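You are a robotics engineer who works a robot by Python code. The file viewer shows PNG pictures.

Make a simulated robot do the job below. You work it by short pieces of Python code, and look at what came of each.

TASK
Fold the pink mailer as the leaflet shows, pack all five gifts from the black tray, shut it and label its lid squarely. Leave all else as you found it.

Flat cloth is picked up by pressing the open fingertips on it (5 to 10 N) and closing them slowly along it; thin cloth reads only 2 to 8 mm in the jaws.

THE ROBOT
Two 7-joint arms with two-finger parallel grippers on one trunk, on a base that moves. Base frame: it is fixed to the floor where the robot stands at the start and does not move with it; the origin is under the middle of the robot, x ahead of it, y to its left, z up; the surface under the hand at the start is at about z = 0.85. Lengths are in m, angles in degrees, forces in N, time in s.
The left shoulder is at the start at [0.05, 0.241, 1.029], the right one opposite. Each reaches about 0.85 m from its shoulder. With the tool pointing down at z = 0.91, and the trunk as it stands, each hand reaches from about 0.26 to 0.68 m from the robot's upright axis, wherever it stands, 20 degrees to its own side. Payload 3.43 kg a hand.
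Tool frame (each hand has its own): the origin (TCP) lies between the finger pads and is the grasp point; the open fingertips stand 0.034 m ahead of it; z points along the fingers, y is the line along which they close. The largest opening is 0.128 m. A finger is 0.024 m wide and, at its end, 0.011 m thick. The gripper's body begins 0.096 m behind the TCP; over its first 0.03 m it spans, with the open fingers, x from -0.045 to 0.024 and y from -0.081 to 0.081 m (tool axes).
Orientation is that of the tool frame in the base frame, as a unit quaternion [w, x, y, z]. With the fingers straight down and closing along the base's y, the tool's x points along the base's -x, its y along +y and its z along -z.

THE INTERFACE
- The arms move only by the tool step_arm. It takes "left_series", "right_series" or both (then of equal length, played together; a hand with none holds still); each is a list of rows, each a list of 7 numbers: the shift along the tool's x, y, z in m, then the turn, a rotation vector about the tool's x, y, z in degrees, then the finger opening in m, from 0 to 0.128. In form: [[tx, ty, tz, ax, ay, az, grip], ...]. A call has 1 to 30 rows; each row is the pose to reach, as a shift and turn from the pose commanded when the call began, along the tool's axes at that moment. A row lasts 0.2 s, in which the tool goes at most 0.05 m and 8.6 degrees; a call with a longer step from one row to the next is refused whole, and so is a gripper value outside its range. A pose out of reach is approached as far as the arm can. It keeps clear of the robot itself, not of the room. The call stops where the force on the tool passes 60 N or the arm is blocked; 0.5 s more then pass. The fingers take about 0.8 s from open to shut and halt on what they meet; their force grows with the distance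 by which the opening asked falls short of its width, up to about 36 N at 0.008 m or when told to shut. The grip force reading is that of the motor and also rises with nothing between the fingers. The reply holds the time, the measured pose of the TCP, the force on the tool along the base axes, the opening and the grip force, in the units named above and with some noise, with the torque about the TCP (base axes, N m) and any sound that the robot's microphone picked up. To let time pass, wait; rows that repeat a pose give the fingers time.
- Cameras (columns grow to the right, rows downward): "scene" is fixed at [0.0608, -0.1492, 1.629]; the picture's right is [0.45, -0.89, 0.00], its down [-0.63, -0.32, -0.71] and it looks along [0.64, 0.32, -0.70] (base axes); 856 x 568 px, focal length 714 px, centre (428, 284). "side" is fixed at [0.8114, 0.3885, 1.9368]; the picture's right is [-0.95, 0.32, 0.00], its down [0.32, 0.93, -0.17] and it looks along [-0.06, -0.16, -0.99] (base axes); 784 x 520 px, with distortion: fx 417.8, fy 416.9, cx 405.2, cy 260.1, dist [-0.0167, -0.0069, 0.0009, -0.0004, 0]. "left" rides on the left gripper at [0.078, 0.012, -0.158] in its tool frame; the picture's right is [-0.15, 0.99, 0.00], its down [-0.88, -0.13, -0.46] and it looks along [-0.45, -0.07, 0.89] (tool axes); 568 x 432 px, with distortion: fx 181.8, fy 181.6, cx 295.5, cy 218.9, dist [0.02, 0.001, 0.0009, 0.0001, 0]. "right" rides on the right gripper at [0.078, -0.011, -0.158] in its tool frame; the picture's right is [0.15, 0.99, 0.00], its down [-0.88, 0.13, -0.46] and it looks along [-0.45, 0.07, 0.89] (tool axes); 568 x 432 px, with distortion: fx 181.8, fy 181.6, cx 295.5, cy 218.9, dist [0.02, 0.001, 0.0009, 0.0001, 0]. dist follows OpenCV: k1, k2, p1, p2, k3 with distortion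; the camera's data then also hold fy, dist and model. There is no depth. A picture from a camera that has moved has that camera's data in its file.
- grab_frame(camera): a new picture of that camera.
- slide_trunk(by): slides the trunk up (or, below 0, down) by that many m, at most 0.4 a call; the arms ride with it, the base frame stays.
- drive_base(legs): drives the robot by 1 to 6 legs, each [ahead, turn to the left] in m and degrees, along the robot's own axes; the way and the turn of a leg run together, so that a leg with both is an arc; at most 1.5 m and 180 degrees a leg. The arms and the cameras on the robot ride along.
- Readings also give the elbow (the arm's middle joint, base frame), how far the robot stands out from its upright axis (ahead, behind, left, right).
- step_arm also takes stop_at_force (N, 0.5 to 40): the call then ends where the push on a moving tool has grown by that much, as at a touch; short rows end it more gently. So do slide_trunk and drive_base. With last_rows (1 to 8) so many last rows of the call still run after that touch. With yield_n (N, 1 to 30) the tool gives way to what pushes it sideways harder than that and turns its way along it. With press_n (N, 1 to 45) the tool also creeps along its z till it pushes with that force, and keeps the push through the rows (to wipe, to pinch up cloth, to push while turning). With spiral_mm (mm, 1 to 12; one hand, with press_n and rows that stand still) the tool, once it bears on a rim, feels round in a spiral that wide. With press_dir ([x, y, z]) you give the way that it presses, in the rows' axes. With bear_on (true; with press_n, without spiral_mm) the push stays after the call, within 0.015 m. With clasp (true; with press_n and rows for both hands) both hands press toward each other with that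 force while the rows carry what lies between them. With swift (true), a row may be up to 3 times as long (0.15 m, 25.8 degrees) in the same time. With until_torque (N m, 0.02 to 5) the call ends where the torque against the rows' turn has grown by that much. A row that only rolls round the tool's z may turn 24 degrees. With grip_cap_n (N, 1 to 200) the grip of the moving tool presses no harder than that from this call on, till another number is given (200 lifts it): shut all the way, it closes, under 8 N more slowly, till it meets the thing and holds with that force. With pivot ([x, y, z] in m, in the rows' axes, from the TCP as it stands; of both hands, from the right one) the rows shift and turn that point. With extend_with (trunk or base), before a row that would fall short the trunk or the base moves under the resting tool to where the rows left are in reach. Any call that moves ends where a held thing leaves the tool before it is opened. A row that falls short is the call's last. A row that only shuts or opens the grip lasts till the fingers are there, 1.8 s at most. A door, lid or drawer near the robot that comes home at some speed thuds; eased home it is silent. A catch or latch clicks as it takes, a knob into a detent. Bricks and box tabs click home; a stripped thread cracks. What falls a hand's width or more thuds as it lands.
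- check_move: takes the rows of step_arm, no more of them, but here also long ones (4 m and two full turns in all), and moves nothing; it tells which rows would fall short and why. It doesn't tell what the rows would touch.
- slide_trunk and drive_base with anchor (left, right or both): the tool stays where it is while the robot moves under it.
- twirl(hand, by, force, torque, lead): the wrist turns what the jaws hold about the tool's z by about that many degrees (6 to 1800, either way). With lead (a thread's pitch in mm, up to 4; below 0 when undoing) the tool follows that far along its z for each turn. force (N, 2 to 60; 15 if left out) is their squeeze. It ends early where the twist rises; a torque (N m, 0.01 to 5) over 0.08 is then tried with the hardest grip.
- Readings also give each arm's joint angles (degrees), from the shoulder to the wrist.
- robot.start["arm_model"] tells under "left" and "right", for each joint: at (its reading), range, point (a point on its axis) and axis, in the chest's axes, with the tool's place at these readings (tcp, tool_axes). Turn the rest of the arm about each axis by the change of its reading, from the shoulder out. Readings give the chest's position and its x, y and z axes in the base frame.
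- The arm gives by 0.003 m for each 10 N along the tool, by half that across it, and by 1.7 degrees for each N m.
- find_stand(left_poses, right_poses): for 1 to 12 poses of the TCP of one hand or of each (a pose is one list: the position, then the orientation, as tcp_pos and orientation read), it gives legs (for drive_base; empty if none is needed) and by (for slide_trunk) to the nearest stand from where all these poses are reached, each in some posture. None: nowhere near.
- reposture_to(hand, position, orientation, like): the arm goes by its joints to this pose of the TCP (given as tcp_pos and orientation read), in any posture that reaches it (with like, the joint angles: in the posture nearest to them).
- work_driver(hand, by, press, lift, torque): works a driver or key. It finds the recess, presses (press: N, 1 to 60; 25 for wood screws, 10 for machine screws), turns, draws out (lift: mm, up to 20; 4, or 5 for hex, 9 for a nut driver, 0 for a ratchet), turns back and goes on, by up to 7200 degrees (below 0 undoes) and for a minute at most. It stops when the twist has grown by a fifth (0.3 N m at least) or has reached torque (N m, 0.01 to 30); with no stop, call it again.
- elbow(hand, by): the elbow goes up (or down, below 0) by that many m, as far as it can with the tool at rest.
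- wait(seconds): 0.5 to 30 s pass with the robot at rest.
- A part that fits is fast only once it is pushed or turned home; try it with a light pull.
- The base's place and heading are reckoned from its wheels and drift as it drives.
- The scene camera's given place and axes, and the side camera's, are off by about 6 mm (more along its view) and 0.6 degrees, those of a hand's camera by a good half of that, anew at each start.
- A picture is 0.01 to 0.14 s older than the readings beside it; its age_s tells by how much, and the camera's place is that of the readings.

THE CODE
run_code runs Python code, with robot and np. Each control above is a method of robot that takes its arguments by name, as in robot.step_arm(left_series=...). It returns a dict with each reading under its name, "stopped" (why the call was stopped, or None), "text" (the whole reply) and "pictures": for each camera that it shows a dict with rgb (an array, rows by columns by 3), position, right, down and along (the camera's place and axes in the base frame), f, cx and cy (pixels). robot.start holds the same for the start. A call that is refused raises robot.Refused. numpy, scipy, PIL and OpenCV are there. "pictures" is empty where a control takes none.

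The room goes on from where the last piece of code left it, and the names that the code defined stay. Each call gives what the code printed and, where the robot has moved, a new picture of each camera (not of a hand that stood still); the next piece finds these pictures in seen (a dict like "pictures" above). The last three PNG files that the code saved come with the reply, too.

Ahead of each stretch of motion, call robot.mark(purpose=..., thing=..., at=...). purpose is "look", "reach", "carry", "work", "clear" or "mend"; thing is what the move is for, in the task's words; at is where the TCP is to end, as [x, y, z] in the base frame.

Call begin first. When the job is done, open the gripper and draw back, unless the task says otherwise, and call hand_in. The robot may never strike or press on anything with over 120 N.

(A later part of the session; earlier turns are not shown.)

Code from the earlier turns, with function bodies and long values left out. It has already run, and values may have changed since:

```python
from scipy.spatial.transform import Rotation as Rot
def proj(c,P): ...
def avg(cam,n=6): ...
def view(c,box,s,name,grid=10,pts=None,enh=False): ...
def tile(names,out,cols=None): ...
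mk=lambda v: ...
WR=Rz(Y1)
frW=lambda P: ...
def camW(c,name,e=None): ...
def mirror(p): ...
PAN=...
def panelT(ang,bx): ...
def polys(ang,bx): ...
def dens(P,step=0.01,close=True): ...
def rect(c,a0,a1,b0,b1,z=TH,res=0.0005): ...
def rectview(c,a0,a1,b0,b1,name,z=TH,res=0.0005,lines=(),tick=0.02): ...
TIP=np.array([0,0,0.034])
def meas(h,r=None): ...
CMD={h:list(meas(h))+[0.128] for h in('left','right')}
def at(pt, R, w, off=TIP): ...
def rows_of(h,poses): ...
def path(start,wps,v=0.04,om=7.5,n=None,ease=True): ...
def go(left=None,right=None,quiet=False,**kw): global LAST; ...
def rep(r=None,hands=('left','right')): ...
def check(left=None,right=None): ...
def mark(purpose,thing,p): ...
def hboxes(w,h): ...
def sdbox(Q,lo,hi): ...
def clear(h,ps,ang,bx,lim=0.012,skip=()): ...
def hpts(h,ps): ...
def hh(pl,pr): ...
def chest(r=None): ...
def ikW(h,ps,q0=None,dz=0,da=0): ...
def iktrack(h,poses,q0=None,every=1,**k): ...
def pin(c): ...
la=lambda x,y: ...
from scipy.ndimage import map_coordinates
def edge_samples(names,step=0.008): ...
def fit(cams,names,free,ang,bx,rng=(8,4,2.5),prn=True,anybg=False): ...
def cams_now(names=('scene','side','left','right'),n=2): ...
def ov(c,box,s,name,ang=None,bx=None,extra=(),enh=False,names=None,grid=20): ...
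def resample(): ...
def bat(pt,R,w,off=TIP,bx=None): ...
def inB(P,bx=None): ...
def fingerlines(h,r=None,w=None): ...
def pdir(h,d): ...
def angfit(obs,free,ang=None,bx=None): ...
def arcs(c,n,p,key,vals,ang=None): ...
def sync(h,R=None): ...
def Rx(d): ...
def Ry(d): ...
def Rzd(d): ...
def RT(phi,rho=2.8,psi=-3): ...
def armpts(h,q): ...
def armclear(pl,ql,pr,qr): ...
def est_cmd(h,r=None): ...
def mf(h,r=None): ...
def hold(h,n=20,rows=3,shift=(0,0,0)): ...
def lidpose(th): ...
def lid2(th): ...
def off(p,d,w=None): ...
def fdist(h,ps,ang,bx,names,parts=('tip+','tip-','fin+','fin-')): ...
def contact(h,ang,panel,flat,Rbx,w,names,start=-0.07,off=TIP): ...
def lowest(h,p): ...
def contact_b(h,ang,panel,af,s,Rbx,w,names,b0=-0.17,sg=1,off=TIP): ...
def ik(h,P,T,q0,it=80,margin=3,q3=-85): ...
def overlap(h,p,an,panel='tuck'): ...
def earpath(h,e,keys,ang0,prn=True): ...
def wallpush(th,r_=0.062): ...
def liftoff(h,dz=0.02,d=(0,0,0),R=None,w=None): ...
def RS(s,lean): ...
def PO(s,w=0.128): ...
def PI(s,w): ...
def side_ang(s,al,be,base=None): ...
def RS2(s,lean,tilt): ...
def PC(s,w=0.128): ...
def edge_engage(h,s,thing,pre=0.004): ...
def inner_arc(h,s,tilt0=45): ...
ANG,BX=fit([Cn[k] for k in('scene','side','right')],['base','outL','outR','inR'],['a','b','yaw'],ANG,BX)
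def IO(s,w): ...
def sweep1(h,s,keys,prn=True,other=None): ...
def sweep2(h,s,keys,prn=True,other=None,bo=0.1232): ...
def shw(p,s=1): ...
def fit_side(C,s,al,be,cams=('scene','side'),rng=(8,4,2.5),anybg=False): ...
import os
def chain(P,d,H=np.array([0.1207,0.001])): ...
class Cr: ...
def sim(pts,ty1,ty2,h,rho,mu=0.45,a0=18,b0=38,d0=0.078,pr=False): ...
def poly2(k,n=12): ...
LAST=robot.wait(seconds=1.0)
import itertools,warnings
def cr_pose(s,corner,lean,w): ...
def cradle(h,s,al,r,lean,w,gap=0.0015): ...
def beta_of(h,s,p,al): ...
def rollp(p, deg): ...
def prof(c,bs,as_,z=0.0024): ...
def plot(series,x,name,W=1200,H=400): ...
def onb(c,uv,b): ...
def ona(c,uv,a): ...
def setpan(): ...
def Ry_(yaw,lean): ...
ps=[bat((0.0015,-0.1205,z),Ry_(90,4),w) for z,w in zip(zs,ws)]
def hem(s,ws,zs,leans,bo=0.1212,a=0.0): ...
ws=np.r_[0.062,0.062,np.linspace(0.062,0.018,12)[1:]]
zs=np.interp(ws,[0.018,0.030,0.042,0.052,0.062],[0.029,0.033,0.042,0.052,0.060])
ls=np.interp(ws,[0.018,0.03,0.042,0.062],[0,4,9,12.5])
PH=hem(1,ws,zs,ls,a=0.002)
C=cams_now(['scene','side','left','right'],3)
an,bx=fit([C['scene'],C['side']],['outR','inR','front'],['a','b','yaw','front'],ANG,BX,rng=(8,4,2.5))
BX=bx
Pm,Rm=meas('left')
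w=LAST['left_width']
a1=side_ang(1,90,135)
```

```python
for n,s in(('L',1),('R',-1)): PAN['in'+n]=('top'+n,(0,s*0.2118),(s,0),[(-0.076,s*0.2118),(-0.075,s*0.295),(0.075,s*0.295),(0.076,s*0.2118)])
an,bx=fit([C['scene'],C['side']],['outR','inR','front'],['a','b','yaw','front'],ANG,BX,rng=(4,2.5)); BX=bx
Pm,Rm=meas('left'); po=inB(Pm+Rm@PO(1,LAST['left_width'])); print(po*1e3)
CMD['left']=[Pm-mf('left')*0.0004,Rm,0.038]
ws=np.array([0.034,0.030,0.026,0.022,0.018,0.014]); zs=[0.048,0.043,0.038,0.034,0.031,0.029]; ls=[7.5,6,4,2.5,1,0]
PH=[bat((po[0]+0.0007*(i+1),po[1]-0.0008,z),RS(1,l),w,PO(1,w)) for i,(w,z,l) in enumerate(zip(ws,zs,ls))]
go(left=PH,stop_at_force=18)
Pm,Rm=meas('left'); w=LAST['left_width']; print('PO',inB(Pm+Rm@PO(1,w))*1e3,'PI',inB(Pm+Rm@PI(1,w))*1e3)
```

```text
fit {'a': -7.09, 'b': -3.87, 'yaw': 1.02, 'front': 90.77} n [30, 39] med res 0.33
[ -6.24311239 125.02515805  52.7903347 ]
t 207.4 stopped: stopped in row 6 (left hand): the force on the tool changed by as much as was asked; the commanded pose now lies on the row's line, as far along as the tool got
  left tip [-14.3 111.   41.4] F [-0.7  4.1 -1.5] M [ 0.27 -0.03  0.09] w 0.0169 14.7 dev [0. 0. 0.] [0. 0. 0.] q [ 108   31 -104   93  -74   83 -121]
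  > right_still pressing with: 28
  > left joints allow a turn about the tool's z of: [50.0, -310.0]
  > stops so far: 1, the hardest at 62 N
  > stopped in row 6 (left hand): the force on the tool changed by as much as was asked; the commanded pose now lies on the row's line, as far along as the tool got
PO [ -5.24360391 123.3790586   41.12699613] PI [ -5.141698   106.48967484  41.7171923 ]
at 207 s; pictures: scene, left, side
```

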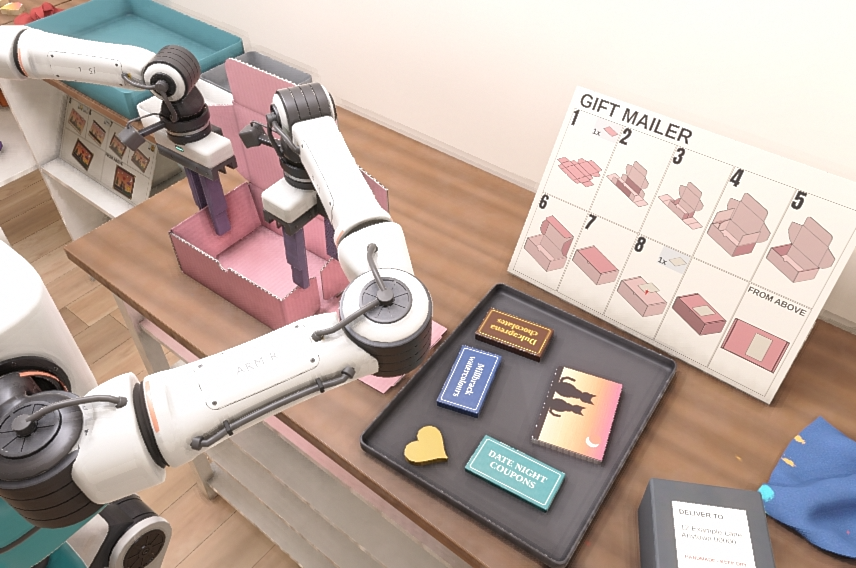

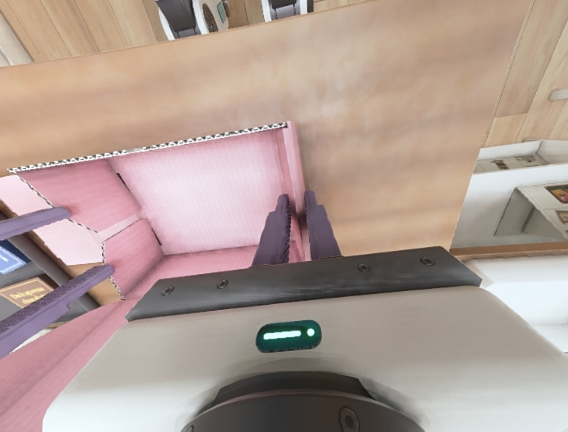

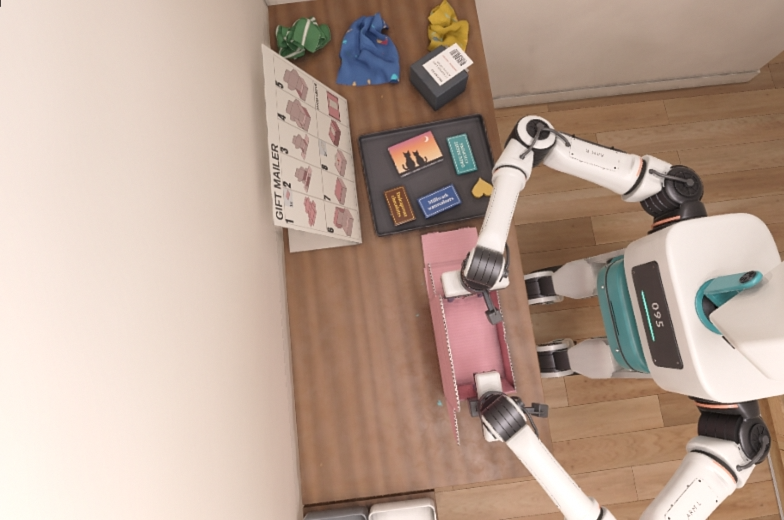

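```python
Pm,Rm=meas('left'); CMD['left']=[Pm-mf('left')*0.0004,Rm,0.014]
PH=[bat((-0.004,b,0.0415),RS(1,0),0.0) for b in(0.116,0.1175,0.119,0.119,0.119)]
go(left=PH)
Pm,Rm=meas('left'); w=LAST['left_width']; print('PO',inB(Pm+Rm@PO(1,w))*1e3,'PI',inB(Pm+Rm@PI(1,w))*1e3)
C=cams_now(['scene','left','right'],3)
view(C['scene'],(160,160,290,290),6,'a.png',enh=2); view(C['left'],(230,100,340,280),4.4,'b.png',enh=2)
tile(['a.png','b.png'],'d.png',2)
for f in 'ab': os.remove(f+'.png')
```

```text
t 209.2 stopped: None
  left tip [-12.5 114.9  40.9] F [-1.2  0.9 -1. ] M [ 0.18 -0.05  0.26] w 0.0088 26.2 dev [ 1.4  0.3 -0.4] [-0.4 -0.3  0.1] q [ 108   30 -105   93  -75   83 -120]
  > left_mean force: [-1.6, 0.08, -0.41]
  > right_mean force: [-1.01, 1.18, 27.77]
  > right_still pressing with: 28
  > left joints allow a turn about the tool's z of: [50.0, -310.0]
  > stops so far: 1, the hardest at 62 N
PO [ -3.27196136 123.28574692  40.86791257] PI [ -3.25545088 114.48601666  40.93480657]
at 210 s; pictures: scene, left, side, d.png
```

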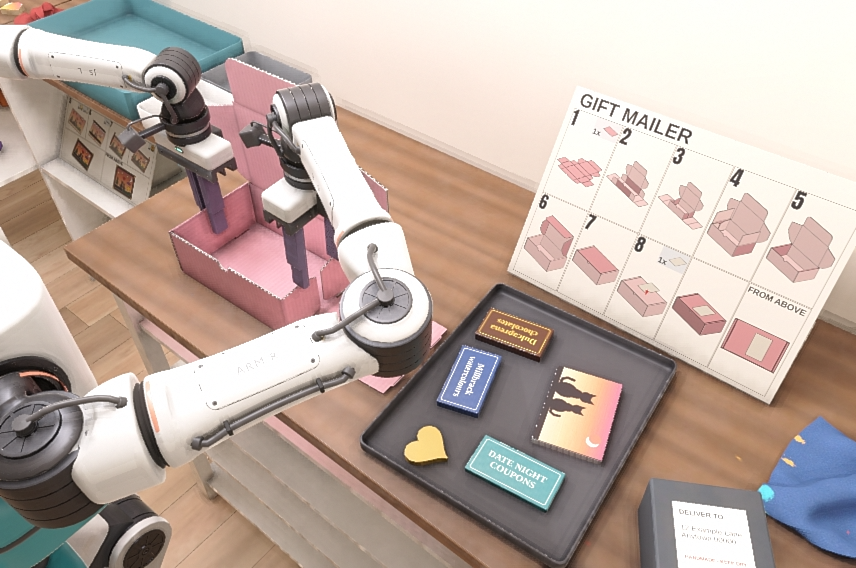

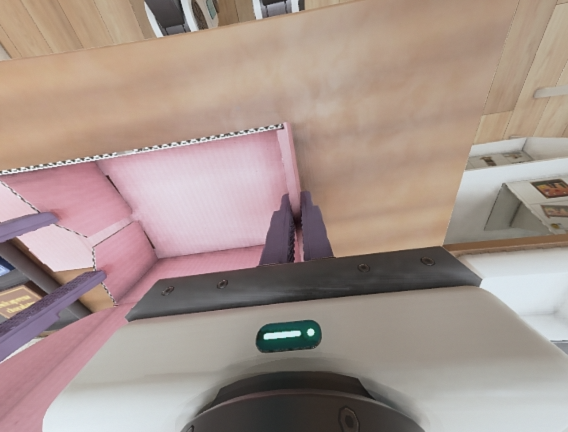

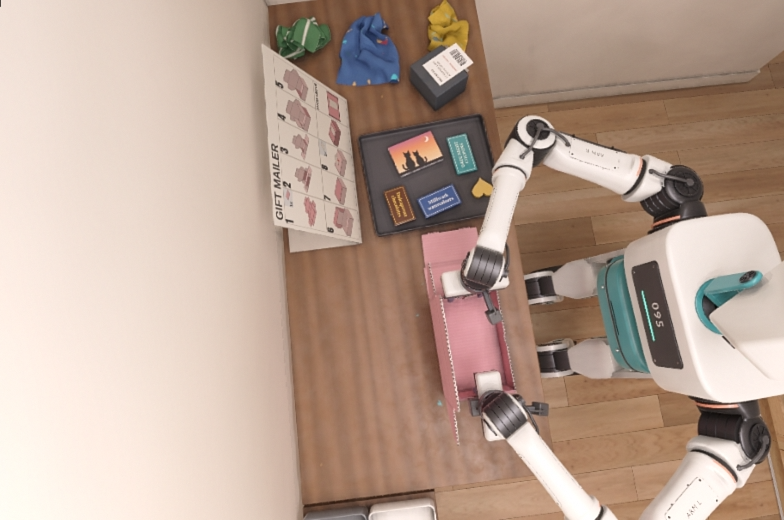

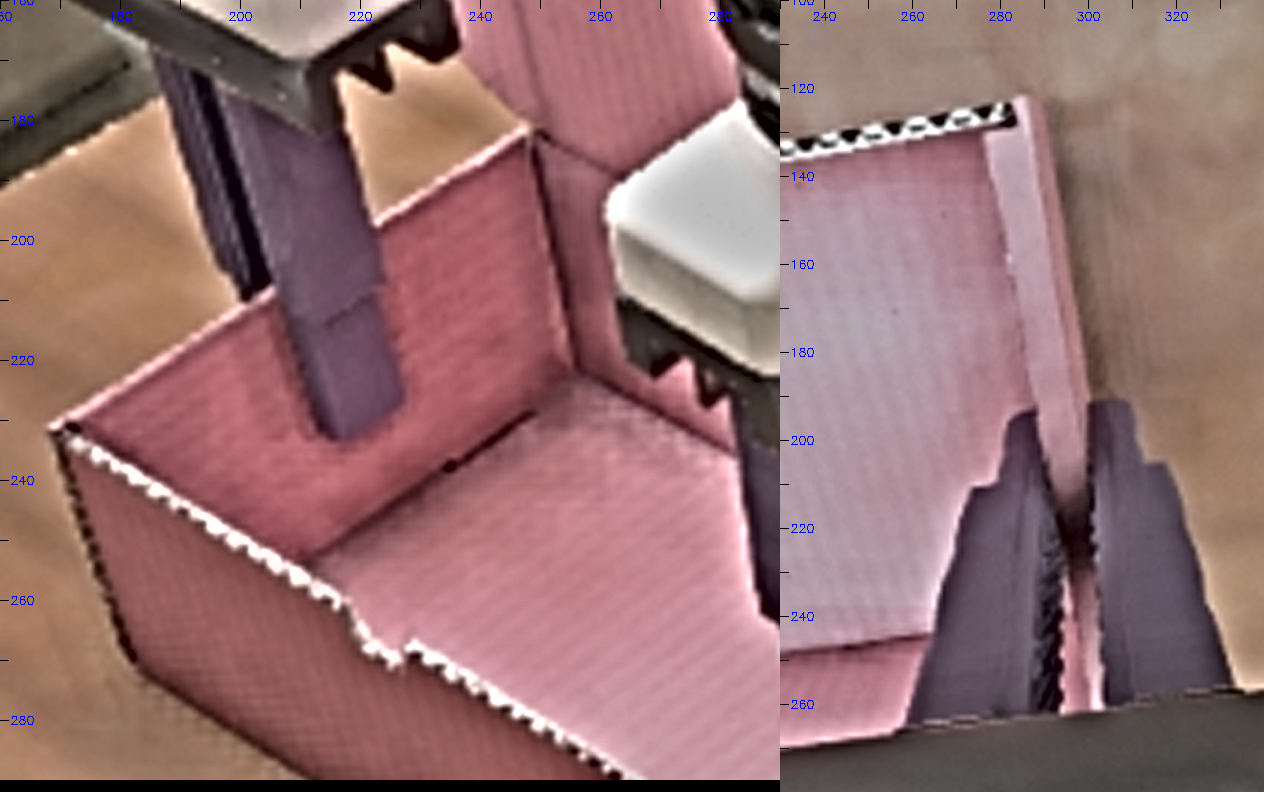

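```python
print([l for l in LAST['text'].split('\n') if 'sound' in l or 'click' in l or 'hear' in l], [k for k in LAST.keys() if not k.startswith(('left','right'))])
p=tuple(CMD['left'])
PH=[off(p,(0,0,-z)) for z in(0.003,0.006,0.009,0.012,0.015,0.018,0.018)]
go(left=PH)
Pm,Rm=meas('left'); w=LAST['left_width']; print('PO',inB(Pm+Rm@PO(1,w))*1e3,'PI',inB(Pm+Rm@PI(1,w))*1e3)
C=cams_now(['scene','left','right'],3)
view(C['scene'],(160,160,290,290),6,'a.png',enh=2); view(C['left'],(230,100,340,280),4.4,'b.png',enh=2)
tile(['a.png','b.png'],'d.png',2)
for f in 'ab': os.remove(f+'.png')
```

```text
[] ['stopped', 'text', 'clock', 'trunk travel left (down, up)', 'robot x, y, heading', 'stands out', 'chest position', 'chest axes', 'stops so far', 'pictures']
t 211.2 stopped: None
  left tip [-12.3 115.3  40.5] F [-6.6  6.5 32.6] M [0.44 0.3  0.25] w 0.0085 25.3 dev [ 4.3 -3.3 -0.9] [-0.1 -0.5  0.1] q [ 108   30 -105   93  -75   84 -120]
  > right_still pressing with: 28
  > left joints allow a turn about the tool's z of: [50.0, -310.0]
  > stops so far: 1, the hardest at 62 N
PO [ -3.07528524 123.46820118  40.49578532] PI [ -3.05922873 114.96822313  40.50652595]
at 211 s; pictures: scene, side, d.png
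```

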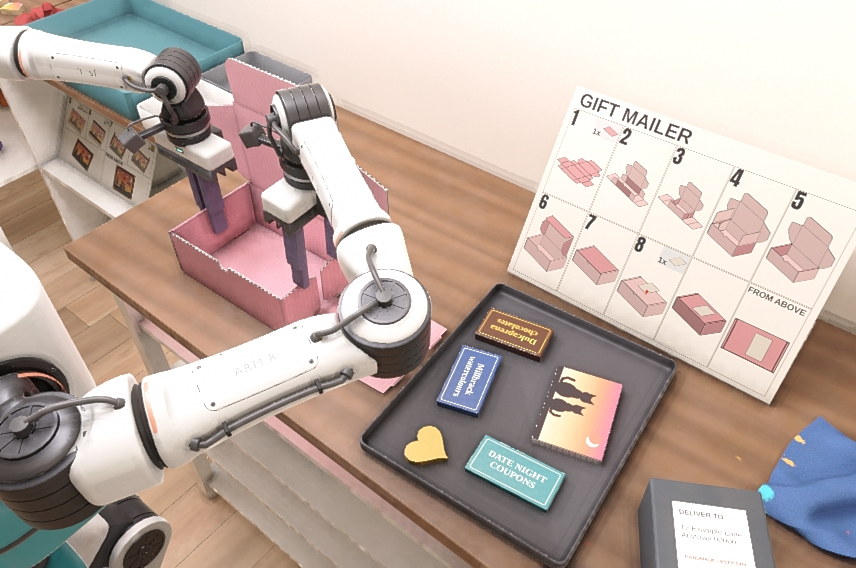

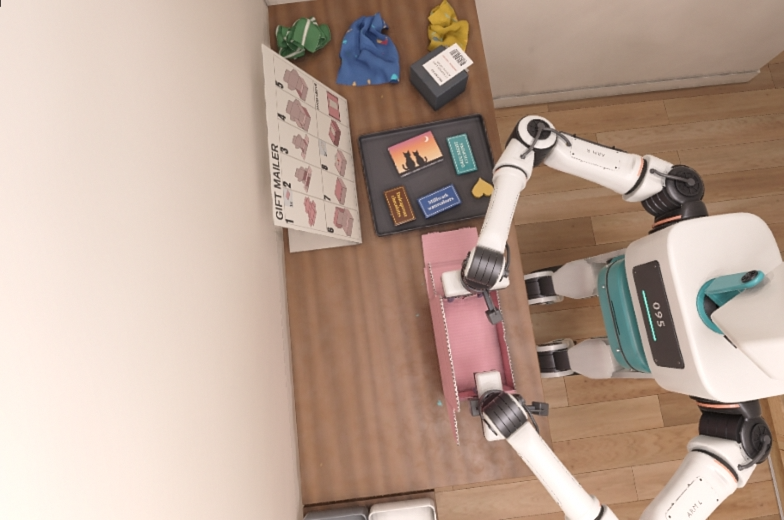

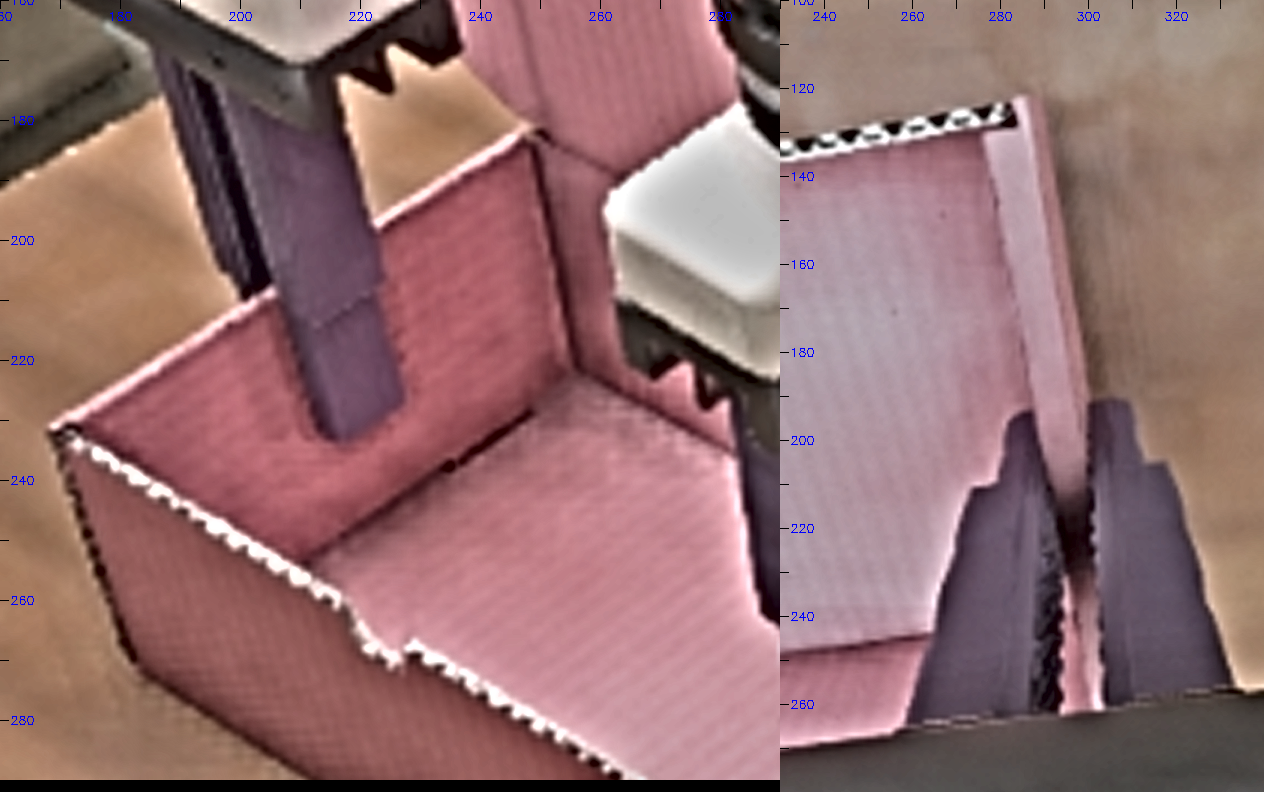

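```python
print(LAST['text'])
cs=camW(avg('scene',12),'scene'); cr=camW(avg('right',8),'right')
view(cs,(200,205,270,265),14,'a.png',grid=5)
view(cr,(230,0,430,60),6,'b.png',enh=1.5)
```

```text
clock: 211.2
left_tcp_pos: [0.7156, 0.5755, 0.9253]
left_orientation: [0.004, 0.091, 0.996, -0.001]
left_force: [-5.2, 7.7, 32.6]
left_torque: [0.49, 0.21, 0.25]
left_width: 0.0085
left_finger_force: 25.3
left_joint angles: [107.6, 29.9, -104.8, 92.6, -75.0, 83.5, -120.3]
left_elbow: [0.5987, 0.8496, 1.1867]
right_tcp_pos: [0.6725, 0.3423, 0.9626]
right_orientation: [-0.021, 0.759, 0.649, 0.044]
right_force: [4.5, -0.8, 27.5]
right_still pressing with: 28
right_torque: [0.11, 0.08, -0.01]
right_width: 0.06
right_finger_force: 0.0
right_joint angles: [93.8, 30.4, -79.2, 92.1, -84.6, 97.2, -28.7]
right_elbow: [0.471, 0.1004, 1.128]
left joints allow a turn about the tool's z of: [50.0, -310.0]
trunk travel left (down, up): [-0.279, 0.122]
robot x, y, heading: [0.2223, 0.5335, -10.3]
stands out: [0.544, 0.28, 0.447, 0.447]
chest position: [0.2145, 0.5357, 1.1073]
chest axes: [[0.984, -0.1782, 0.005], [0.1782, 0.984, -0.0004], [-0.0048, 0.0013, 1.0]]
stops so far: 1, the hardest at 62 N
at 211 s; pictures: a.png, b.png
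```

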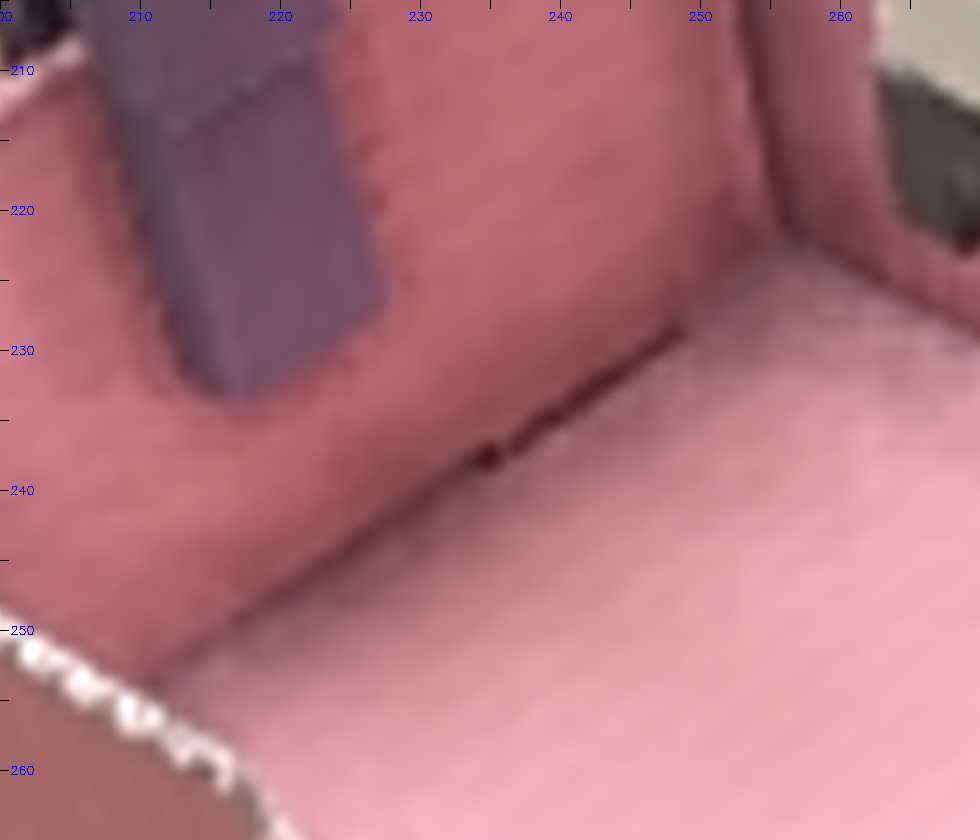

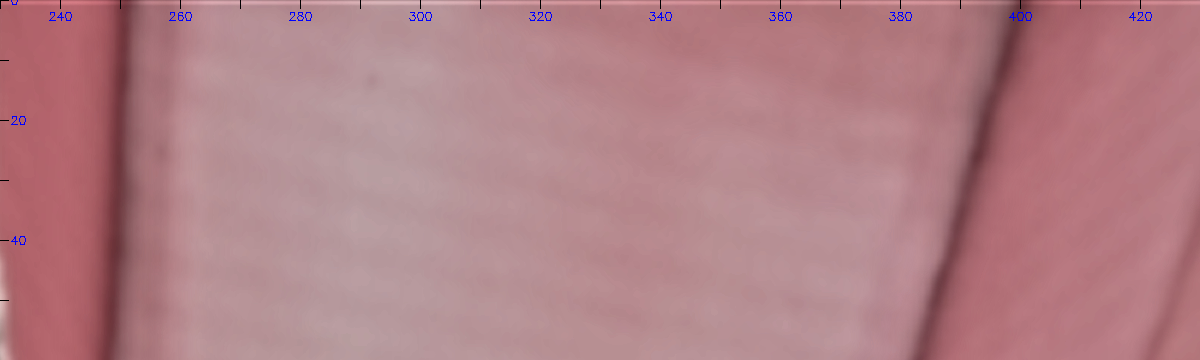

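```python
def Wp(p): return np.array(p,float)@Rzd(BX[2]).T+[BX[0],BX[1],0]
def prof2(c,pts_fn,ts,ch=1):
    o=[]
    for t in ts:
        u=proj(c,Wp(pts_fn(t))); o.append(map_coordinates(c['rgb'][...,ch].astype(float),[u[:,1],u[:,0]],order=1).mean())
    return np.array(o)
bs=np.arange(0.10,0.14,0.0002)
A=lambda a0,a1:(lambda b:np.c_[np.linspace(a0,a1,30),np.full(30,b),np.full(30,0.0855)])
cl=camW(avg('left',8),'left'); cd=camW(avg('side',8),'side')
plot([prof2(cs,A(-0.06,-0.03),bs),prof2(cs,A(0.035,0.07),bs),prof2(cl,A(-0.07,-0.035),bs)],bs*1e3,'a.png')
ex=[Wp([[-0.076,b,0.0854],[0.076,b,0.0854]]) for b in(0.1137,0.1238)]+[Wp([[a0,b,0.003],[a1,b,0.003]]) for b in(0.1133,0.1173) for a0,a1 in((0.027,0.057),)]
view(cs,(160,170,270,270),10,'b.png',pts=[proj(cs,e) for e in ex])
```

```text
at 211 s; pictures: a.png, b.png
```

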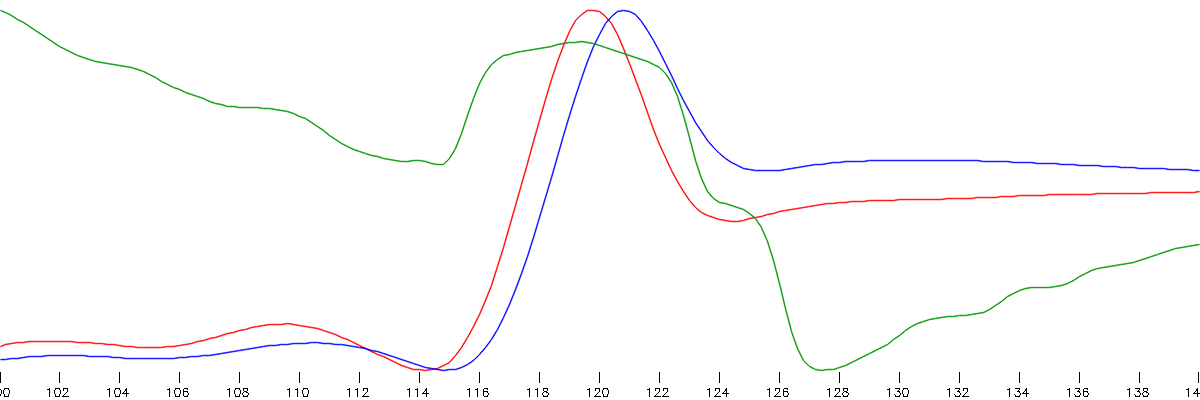

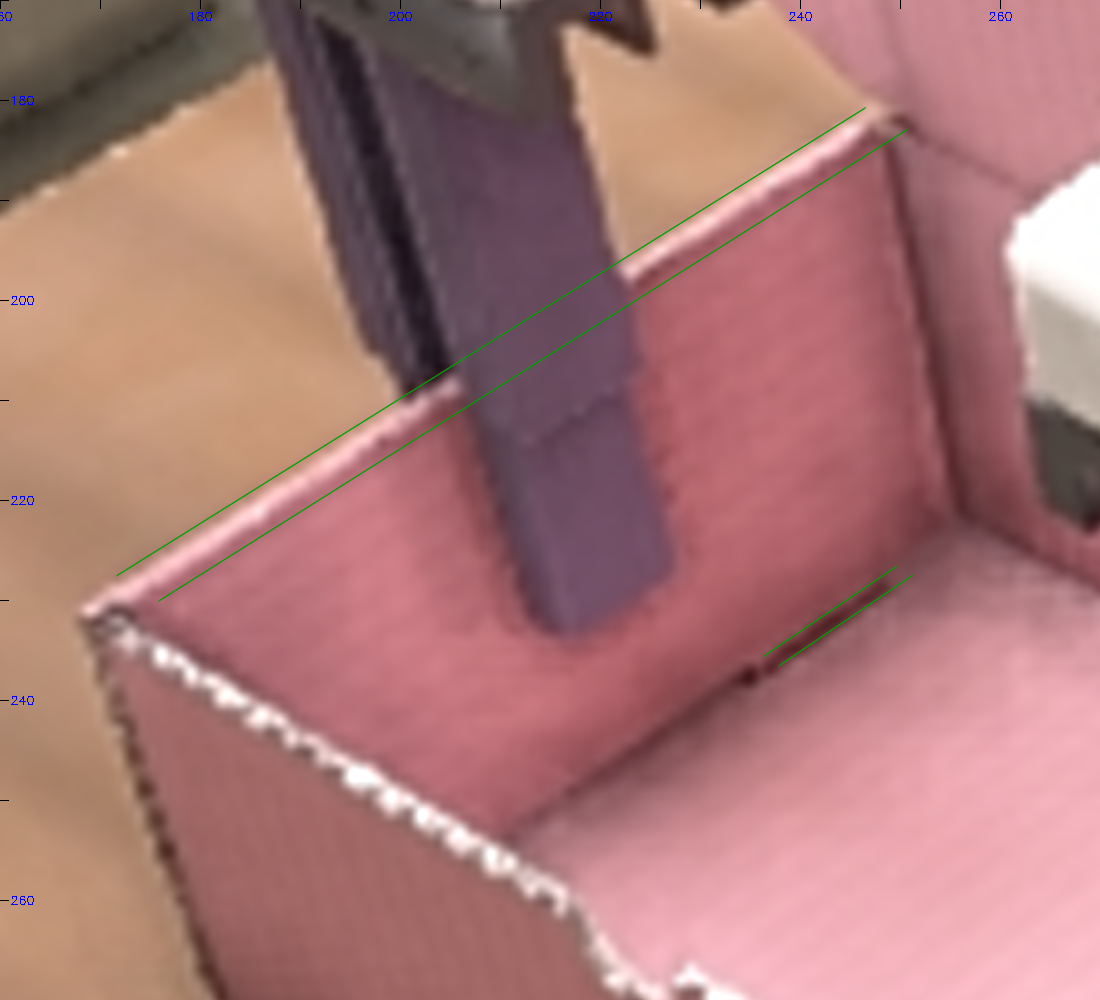

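```python
def rep(r=None,hands=('left','right')):
    r=r or LAST; print('t',r['clock'],'stopped:',r['stopped'])
    for h in hands:
        P,R=meas(h,r); e=est_cmd(h,r)
        print(' ',h,'tip',((P+R@TIP)*1e3).round(1),'F',(np.array(r[h+'_force'])@WR).round(1),'M',(np.array(r[h+'_torque'])@WR).round(2),'w',r[h+'_width'],r[h+'_finger_force'],'dev',((e[0]-CMD[h][0])*1e3).round(1),np.degrees(Rot.from_matrix(R@CMD[h][1].T).as_rotvec()).round(1),'q',np.round(r[h+'_joint angles']).astype(int))
    known=('clock','left_tcp','left_ori','left_force:','left_torque','left_width','left_finger','left_joint','left_elbow','right_tcp','right_ori','right_force:','right_torque','right_width','right_finger','right_joint','right_elbow','trunk travel','robot x','stands out','chest ','stops so far','left joints allow','right joints allow')
    for l in r['text'].split('\n'):
        if not l.startswith(known): print('  >',l)
p=tuple(CMD['left'])
PH=[off(p,(-0.0004*i,0.0003*i,-0.002*i)) for i in(1,2,3,4,5,6,6)]
go(left=PH,grip_cap_n=22)
cs=camW(avg('scene',12),'scene'); cl=camW(avg('left',4),'left')
plot([prof2(cs,A(-0.06,-0.03),bs),prof2(cs,A(0.035,0.07),bs),prof2(cl,A(-0.07,-0.035),bs)],bs*1e3,'a.png')
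view(cs,(160,170,270,270),10,'b.png')
```

```text
t 212.8 stopped: None
  left tip [-10.5 116.4  29. ] F [-0.6 -0.5 30. ] M [0.57 0.02 0.25] w 0.0088 21.4 dev [ 4.7 -0.   1. ] [-0.2 -1.3  0.1] q [ 107   30 -105   94  -77   82 -119]
  > right_still pressing with: 28
at 213 s; pictures: scene, left, side, a.png, b.png
```

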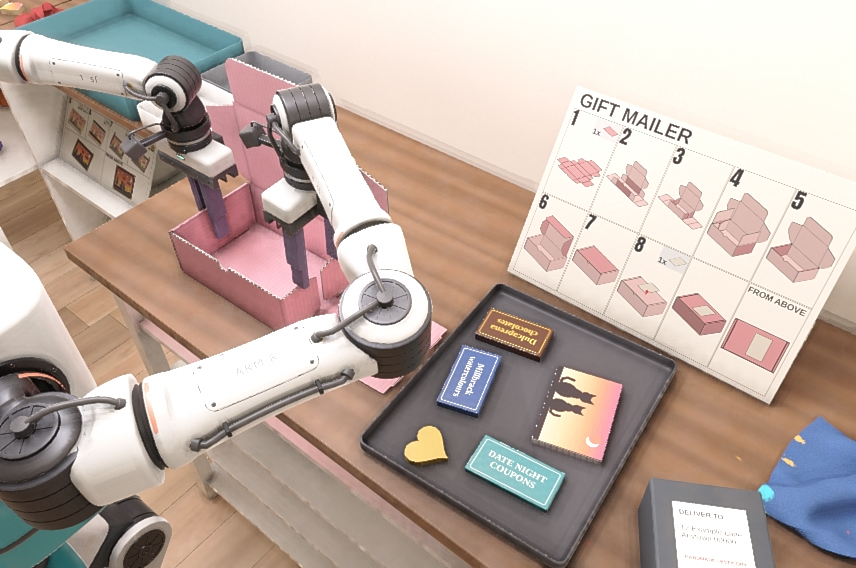

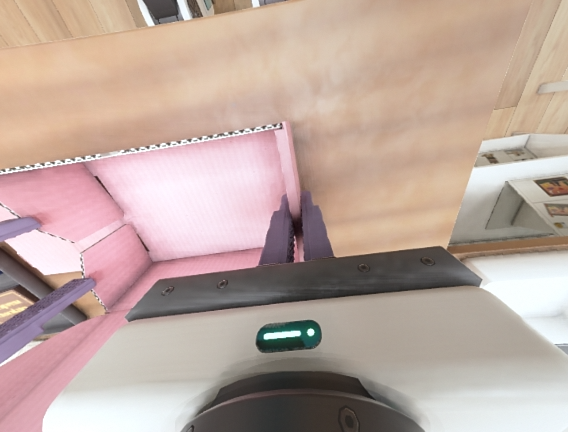

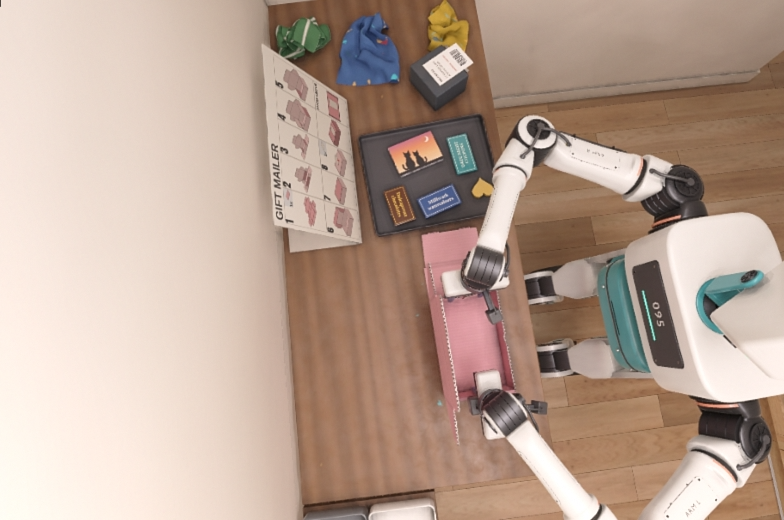

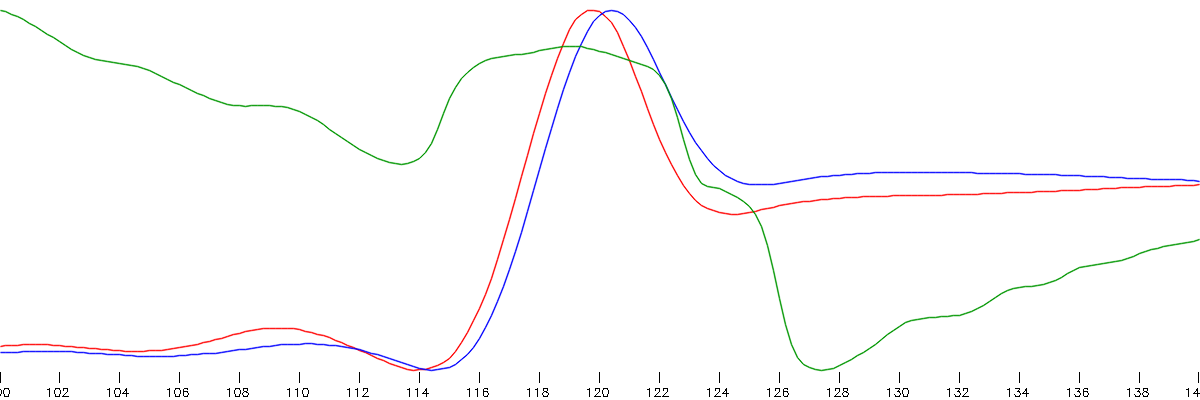

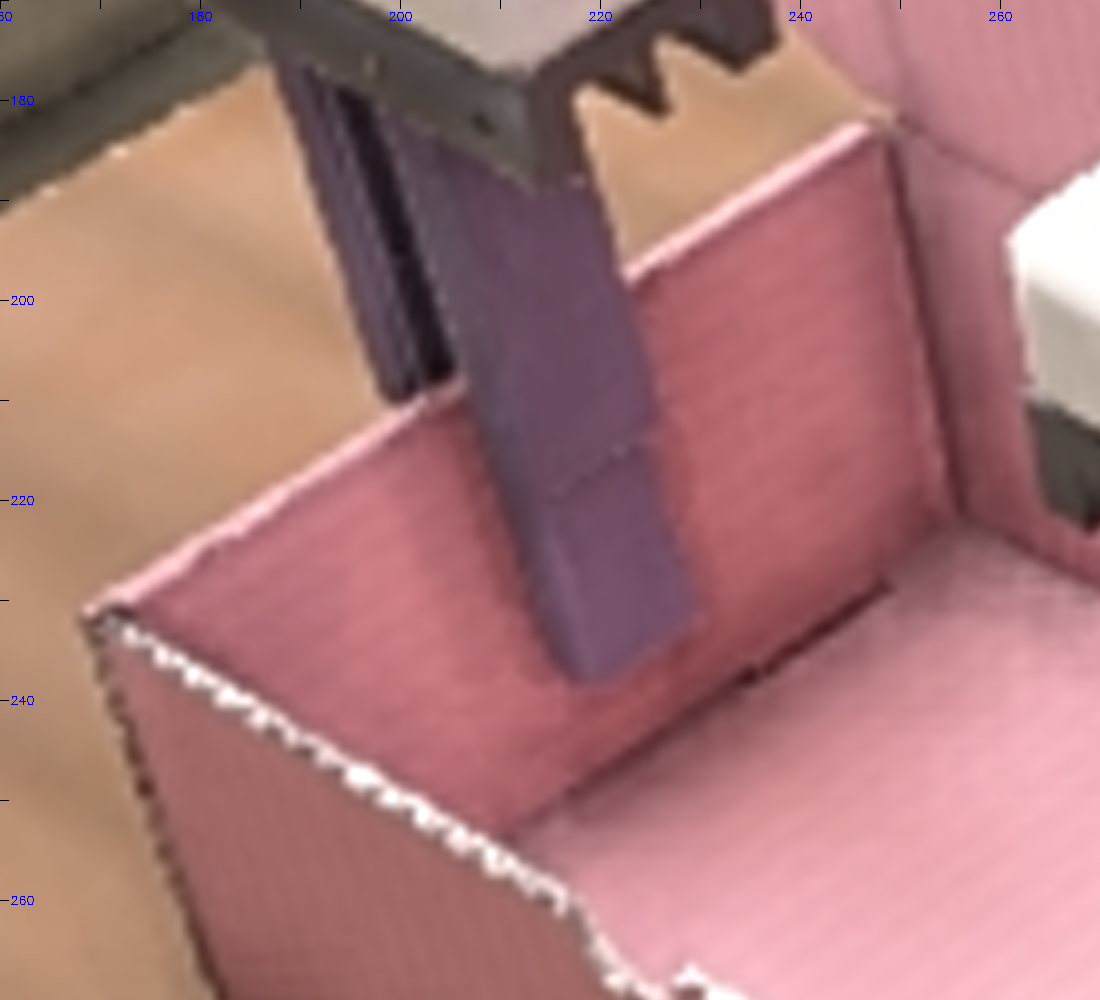

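```python
p=tuple(CMD['left'])
PH=[off(p,(0.002,0,0.007)),off(p,(0.004,0,0.0135)),off(p,(0.004,-0.001,0.0135),0.019),off(p,(0.004,-0.001,0.0135),0.019)]
go(left=PH,grip_cap_n=200)
cs=camW(avg('scene',12),'scene'); cl=camW(avg('left',4),'left')
view(cs,(160,170,270,270),8,'a.png'); view(cl,(230,100,340,280),4.4,'b.png',enh=2)
tile(['a.png','b.png'],'d.png',2)
for f in 'ab': os.remove(f+'.png')
```

```text
t 214.1 stopped: None
  left tip [-10.7 116.1  26.9] F [ 0.9 -0.6  1.5] M [-0.04 -0.06  0.02] w 0.0186 0.3 dev [0.2 1.  1.1] [-0.7 -0.3 -0.1] q [ 106   30 -105   93  -76   82 -120]
  > right_still pressing with: 28
at 214 s; pictures: scene, left, side, d.png
```

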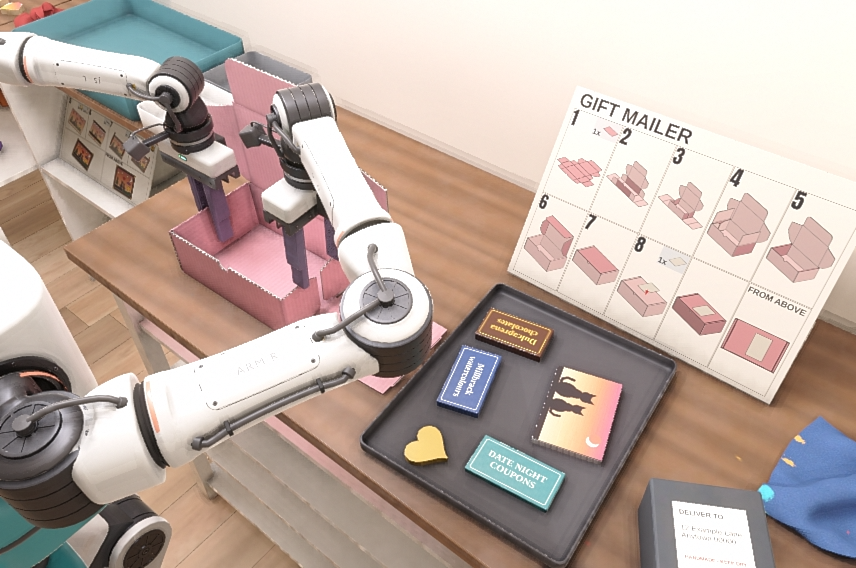

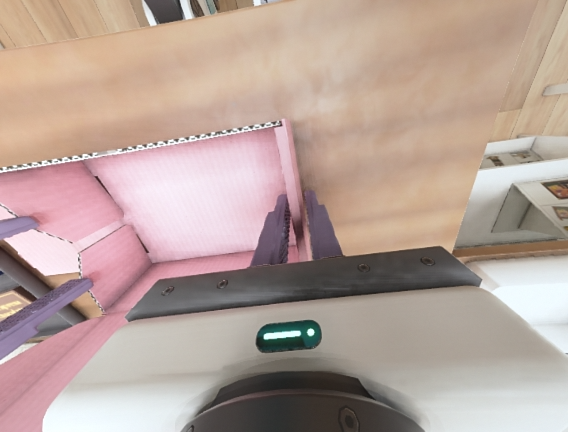

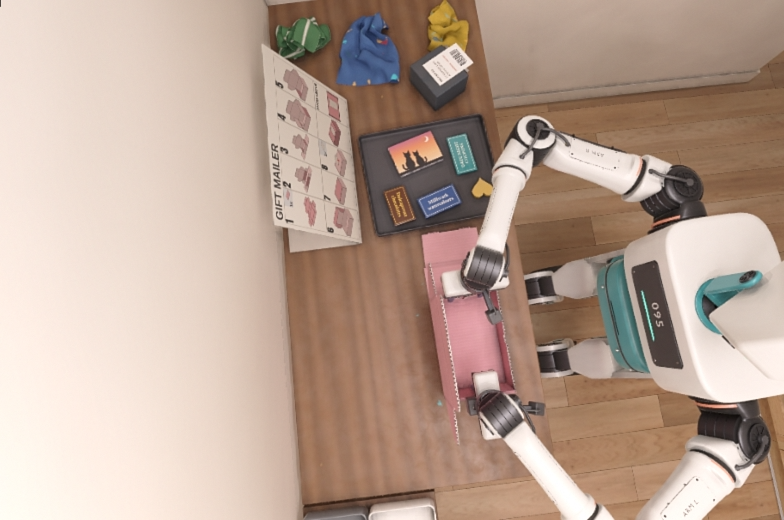

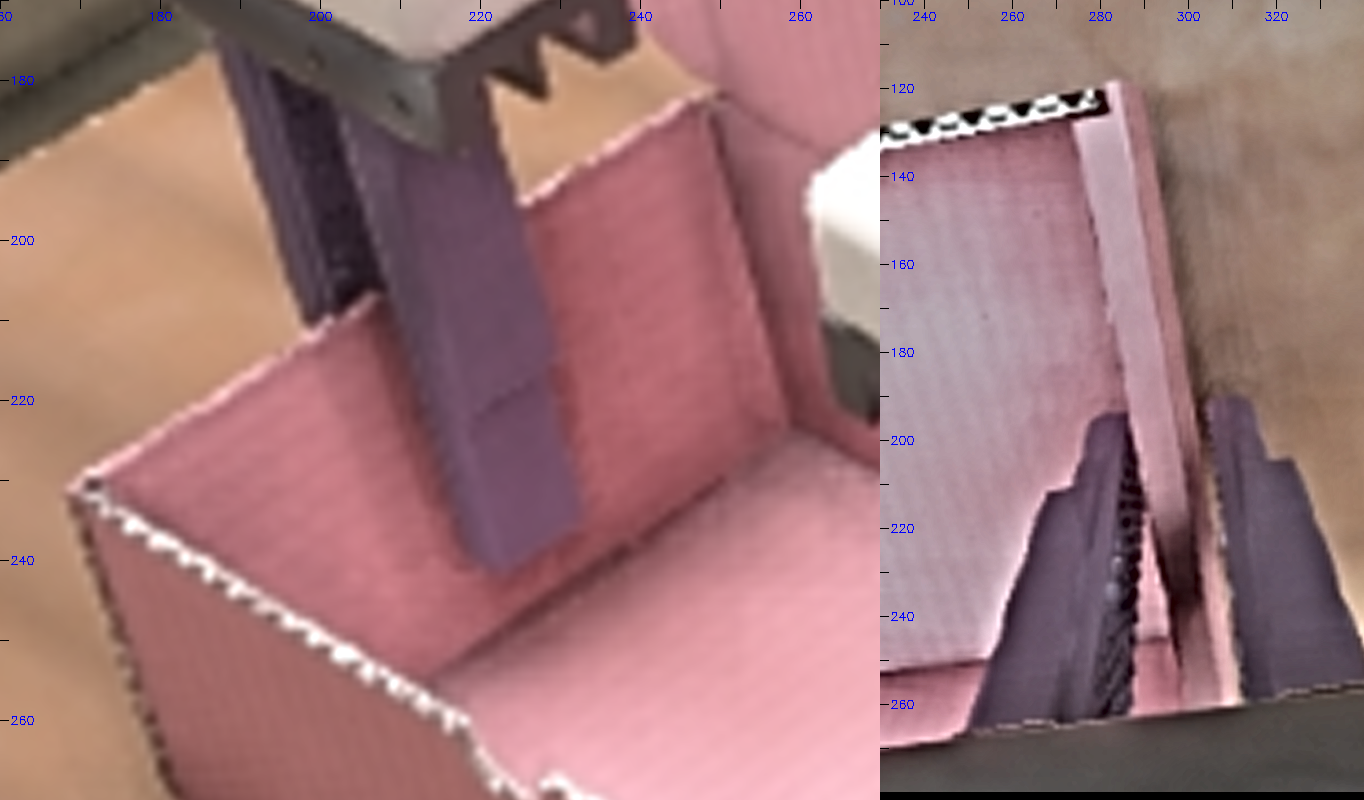

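```python
ANG.update({'outL':90,'topL':70,'inL':110,'earFL':90,'earBL':90,'front':90,'back':90,'lid':0})
skipL=('inL','outL','topL','earFL','earBL')
for aL,tl,aR,ln,tr in[(-0.04,15,0.02,20,0),(-0.04,20,0.02,20,0),(-0.035,20,0.02,20,5),(-0.04,18,0.025,18,5),(-0.035,22,0.015,20,0)]:
    pl=bat((aL,0.119,0.03),RS2(1,0,tl),0.01); pr=bat((aR,0.1145,0.088),RS2(-1,ln,tr),0.0)
    ql,e1_,o1,el1=ikW('left',pl); 
    q=LAST['right_joint angles']
    for ps in path(CMD['right'],[pr]): q,e2_,o2,el2=ikW('right',ps,q)
    print((aL,tl,aR,ln,tr),round(e1_*1e3),ql.round(),round(e2_*1e3),q.round(),armclear(pl,ql,pr,q),clear('left',pl,ANG,BX,skip=skipL,lim=0.02)[:2],clear('right',pr,ANG,BX,skip=skipL,lim=0.02)[:2])
```

```text
(-0.04, 15, 0.02, 20, 0) 0 [  92.   39.  -86.  118. -100.   91. -101.] 0 [  98.    1.  -85.   64.  -76.   80. -116.] (9, 80, 64, 23) [('front', 'fin-', 12.4), ('front', 'fin+', 13.1)] [('lid', 'block', 12.5), ('tuck', 'block', 12.5)]
(-0.04, 20, 0.02, 20, 0) 0 [  91.   40.  -86.  123. -106.   91.  -97.] 0 [  98.    1.  -85.   64.  -76.   80. -116.] (10, 100, 85, 33) [('front', 'fin-', 6.9), ('front', 'fin+', 8.0)] [('lid', 'block', 12.5), ('tuck', 'block', 12.5)]
(-0.035, 20, 0.02, 20, 5) 0 [  91.   40.  -86.  122. -106.   91.  -98.] 0 [  98.    3.  -85.   72.  -82.   77. -110.] (7, 77, 61, 21) [('front', 'fin-', 11.6), ('front', 'fin+', 12.4)] []
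(-0.04, 18, 0.025, 18, 5) 0 [  92.   39.  -86.  121. -104.   91.  -99.] 0 [  98.    1.  -85.   68.  -82.   79. -111.] (2, 73, 58, 16) [('front', 'fin-', 9.1), ('front', 'fin+', 10.0)] [('lid', 'block', 19.0)]
(-0.035, 22, 0.015, 20, 0) 0 [  91.   40.  -86.  124. -109.   91.  -97.] 0 [  98.    2.  -85.   66.  -77.   80. -115.] (9, 100, 86, 31) [('front', 'fin-', 9.3), ('front', 'fin+', 10.2)] [('lid', 'block', 17.5), ('tuck', 'block', 17.5)]
at 214 s; pictures: none, as the robot has not moved
```

```python
res=[]
for aL,tl,zL,aR,ln,tr in itertools.product((-0.04,-0.033),(18,24),(0.022,0.035),(0.015,0.025,0.04),(15,22),(0,6,12)):
    pl=bat((aL,0.119,zL),RS2(1,0,tl),0.01); pr=bat((aR,0.1145,0.088),RS2(-1,ln,tr),0.0)
    c1=clear('left',pl,ANG,BX,skip=[k for k in PAN if k!='front'],lim=0.05); c2=clear('right',pr,ANG,BX,skip=[k for k in PAN if k not in('lid','tuck','wingL','back')],lim=0.05)
    h_=min(hh(pl,pr),round(1e3*min(sdbox((hpts('right',pr)-pl[0])@pl[1],*b).min() for b in hboxes(pl[2],'left').values())))
    res.append((min(h_,2*(c1[0][2] if c1 else 50),1.5*(c2[0][2] if c2 else 50)),h_,c1[0][2] if c1 else 50,c2[0][2] if c2 else 50,(aL,tl,zL,aR,ln,tr)))
for r_ in sorted(res,reverse=True)[:10]: print(r_)
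```

```text
(14, 14, 17.3, 17.5, (-0.033, 18, 0.035, 0.015, 22, 0))
(14, 14, 13.3, 17.5, (-0.033, 18, 0.022, 0.015, 22, 0))
(14, 14, 10.8, 17.5, (-0.033, 24, 0.035, 0.015, 22, 0))
(14, 14, 10.7, 17.5, (-0.04, 18, 0.035, 0.015, 22, 0))
(13.2, 14, 6.6, 17.5, (-0.04, 18, 0.022, 0.015, 22, 0))
(11.25, 16, 10.8, 7.5, (-0.033, 24, 0.035, 0.025, 22, 0))
(11.25, 14, 17.3, 7.5, (-0.033, 18, 0.035, 0.025, 22, 0))
(11.25, 14, 13.3, 7.5, (-0.033, 18, 0.022, 0.025, 22, 0))
(11.25, 14, 10.7, 7.5, (-0.04, 18, 0.035, 0.025, 22, 0))
(11.25, 14, 6.6, 7.5, (-0.04, 18, 0.022, 0.025, 22, 0))
at 214 s; pictures: none, as the robot has not moved
```

```python
def hh2(pl,pr): return min(hh(pl,pr),round(1e3*min(sdbox((hpts('right',pr)-pl[0])@pl[1],*b).min() for b in hboxes(pl[2],'left').values())))
res=[]
for aL,tl,aR,ln,ro in itertools.product((-0.035,),(18,23),(0.005,0.015),(14,18,22),(-30,-20,-10,0,10)):
    pl=bat((aL,0.119,0.03),RS2(1,0,tl),0.01); pr=bat((aR,0.1145,0.088),RS2(-1,ln,0)@Rzd(ro),0.0)
    c1=clear('left',pl,ANG,BX,skip=[k for k in PAN if k!='front'],lim=0.05); c2=clear('right',pr,ANG,BX,skip=[k for k in PAN if k not in('lid','tuck','wingL','back')],lim=0.05)
    h_=hh2(pl,pr)
    res.append((min(h_,2.5*(c1[0][2] if c1 else 50),2*(c2[0][2] if c2 else 50)),h_,c1[0][2] if c1 else 50,c2[0][2] if c2 else 50,(aL,tl,aR,ln,ro)))
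for r_ in sorted(res,reverse=True)[:12]: print(r_)
```

```text
(26, 26, 13.9, 14.3, (-0.035, 18, 0.015, 22, -10))
(21, 21, 13.9, 24.3, (-0.035, 18, 0.005, 22, -10))
(20.25, 30, 8.1, 14.3, (-0.035, 23, 0.015, 22, -10))
(20.25, 28, 8.1, 24.3, (-0.035, 23, 0.005, 22, -10))
(20.25, 27, 8.1, 18.7, (-0.035, 23, 0.005, 22, -20))
(20.25, 26, 8.1, 18.7, (-0.035, 23, 0.005, 18, -20))
(20, 20, 8.1, 18.7, (-0.035, 23, 0.005, 14, -20))
(19, 19, 8.1, 14.3, (-0.035, 23, 0.015, 18, -10))
(17.4, 35, 8.1, 8.7, (-0.035, 23, 0.015, 22, -20))
(17.4, 33, 8.1, 8.7, (-0.035, 23, 0.015, 18, -20))
(17.4, 23, 8.1, 8.7, (-0.035, 23, 0.015, 14, -20))
(17.4, 19, 13.9, 8.7, (-0.035, 18, 0.015, 22, -20))
at 214 s; pictures: none, as the robot has not moved
```

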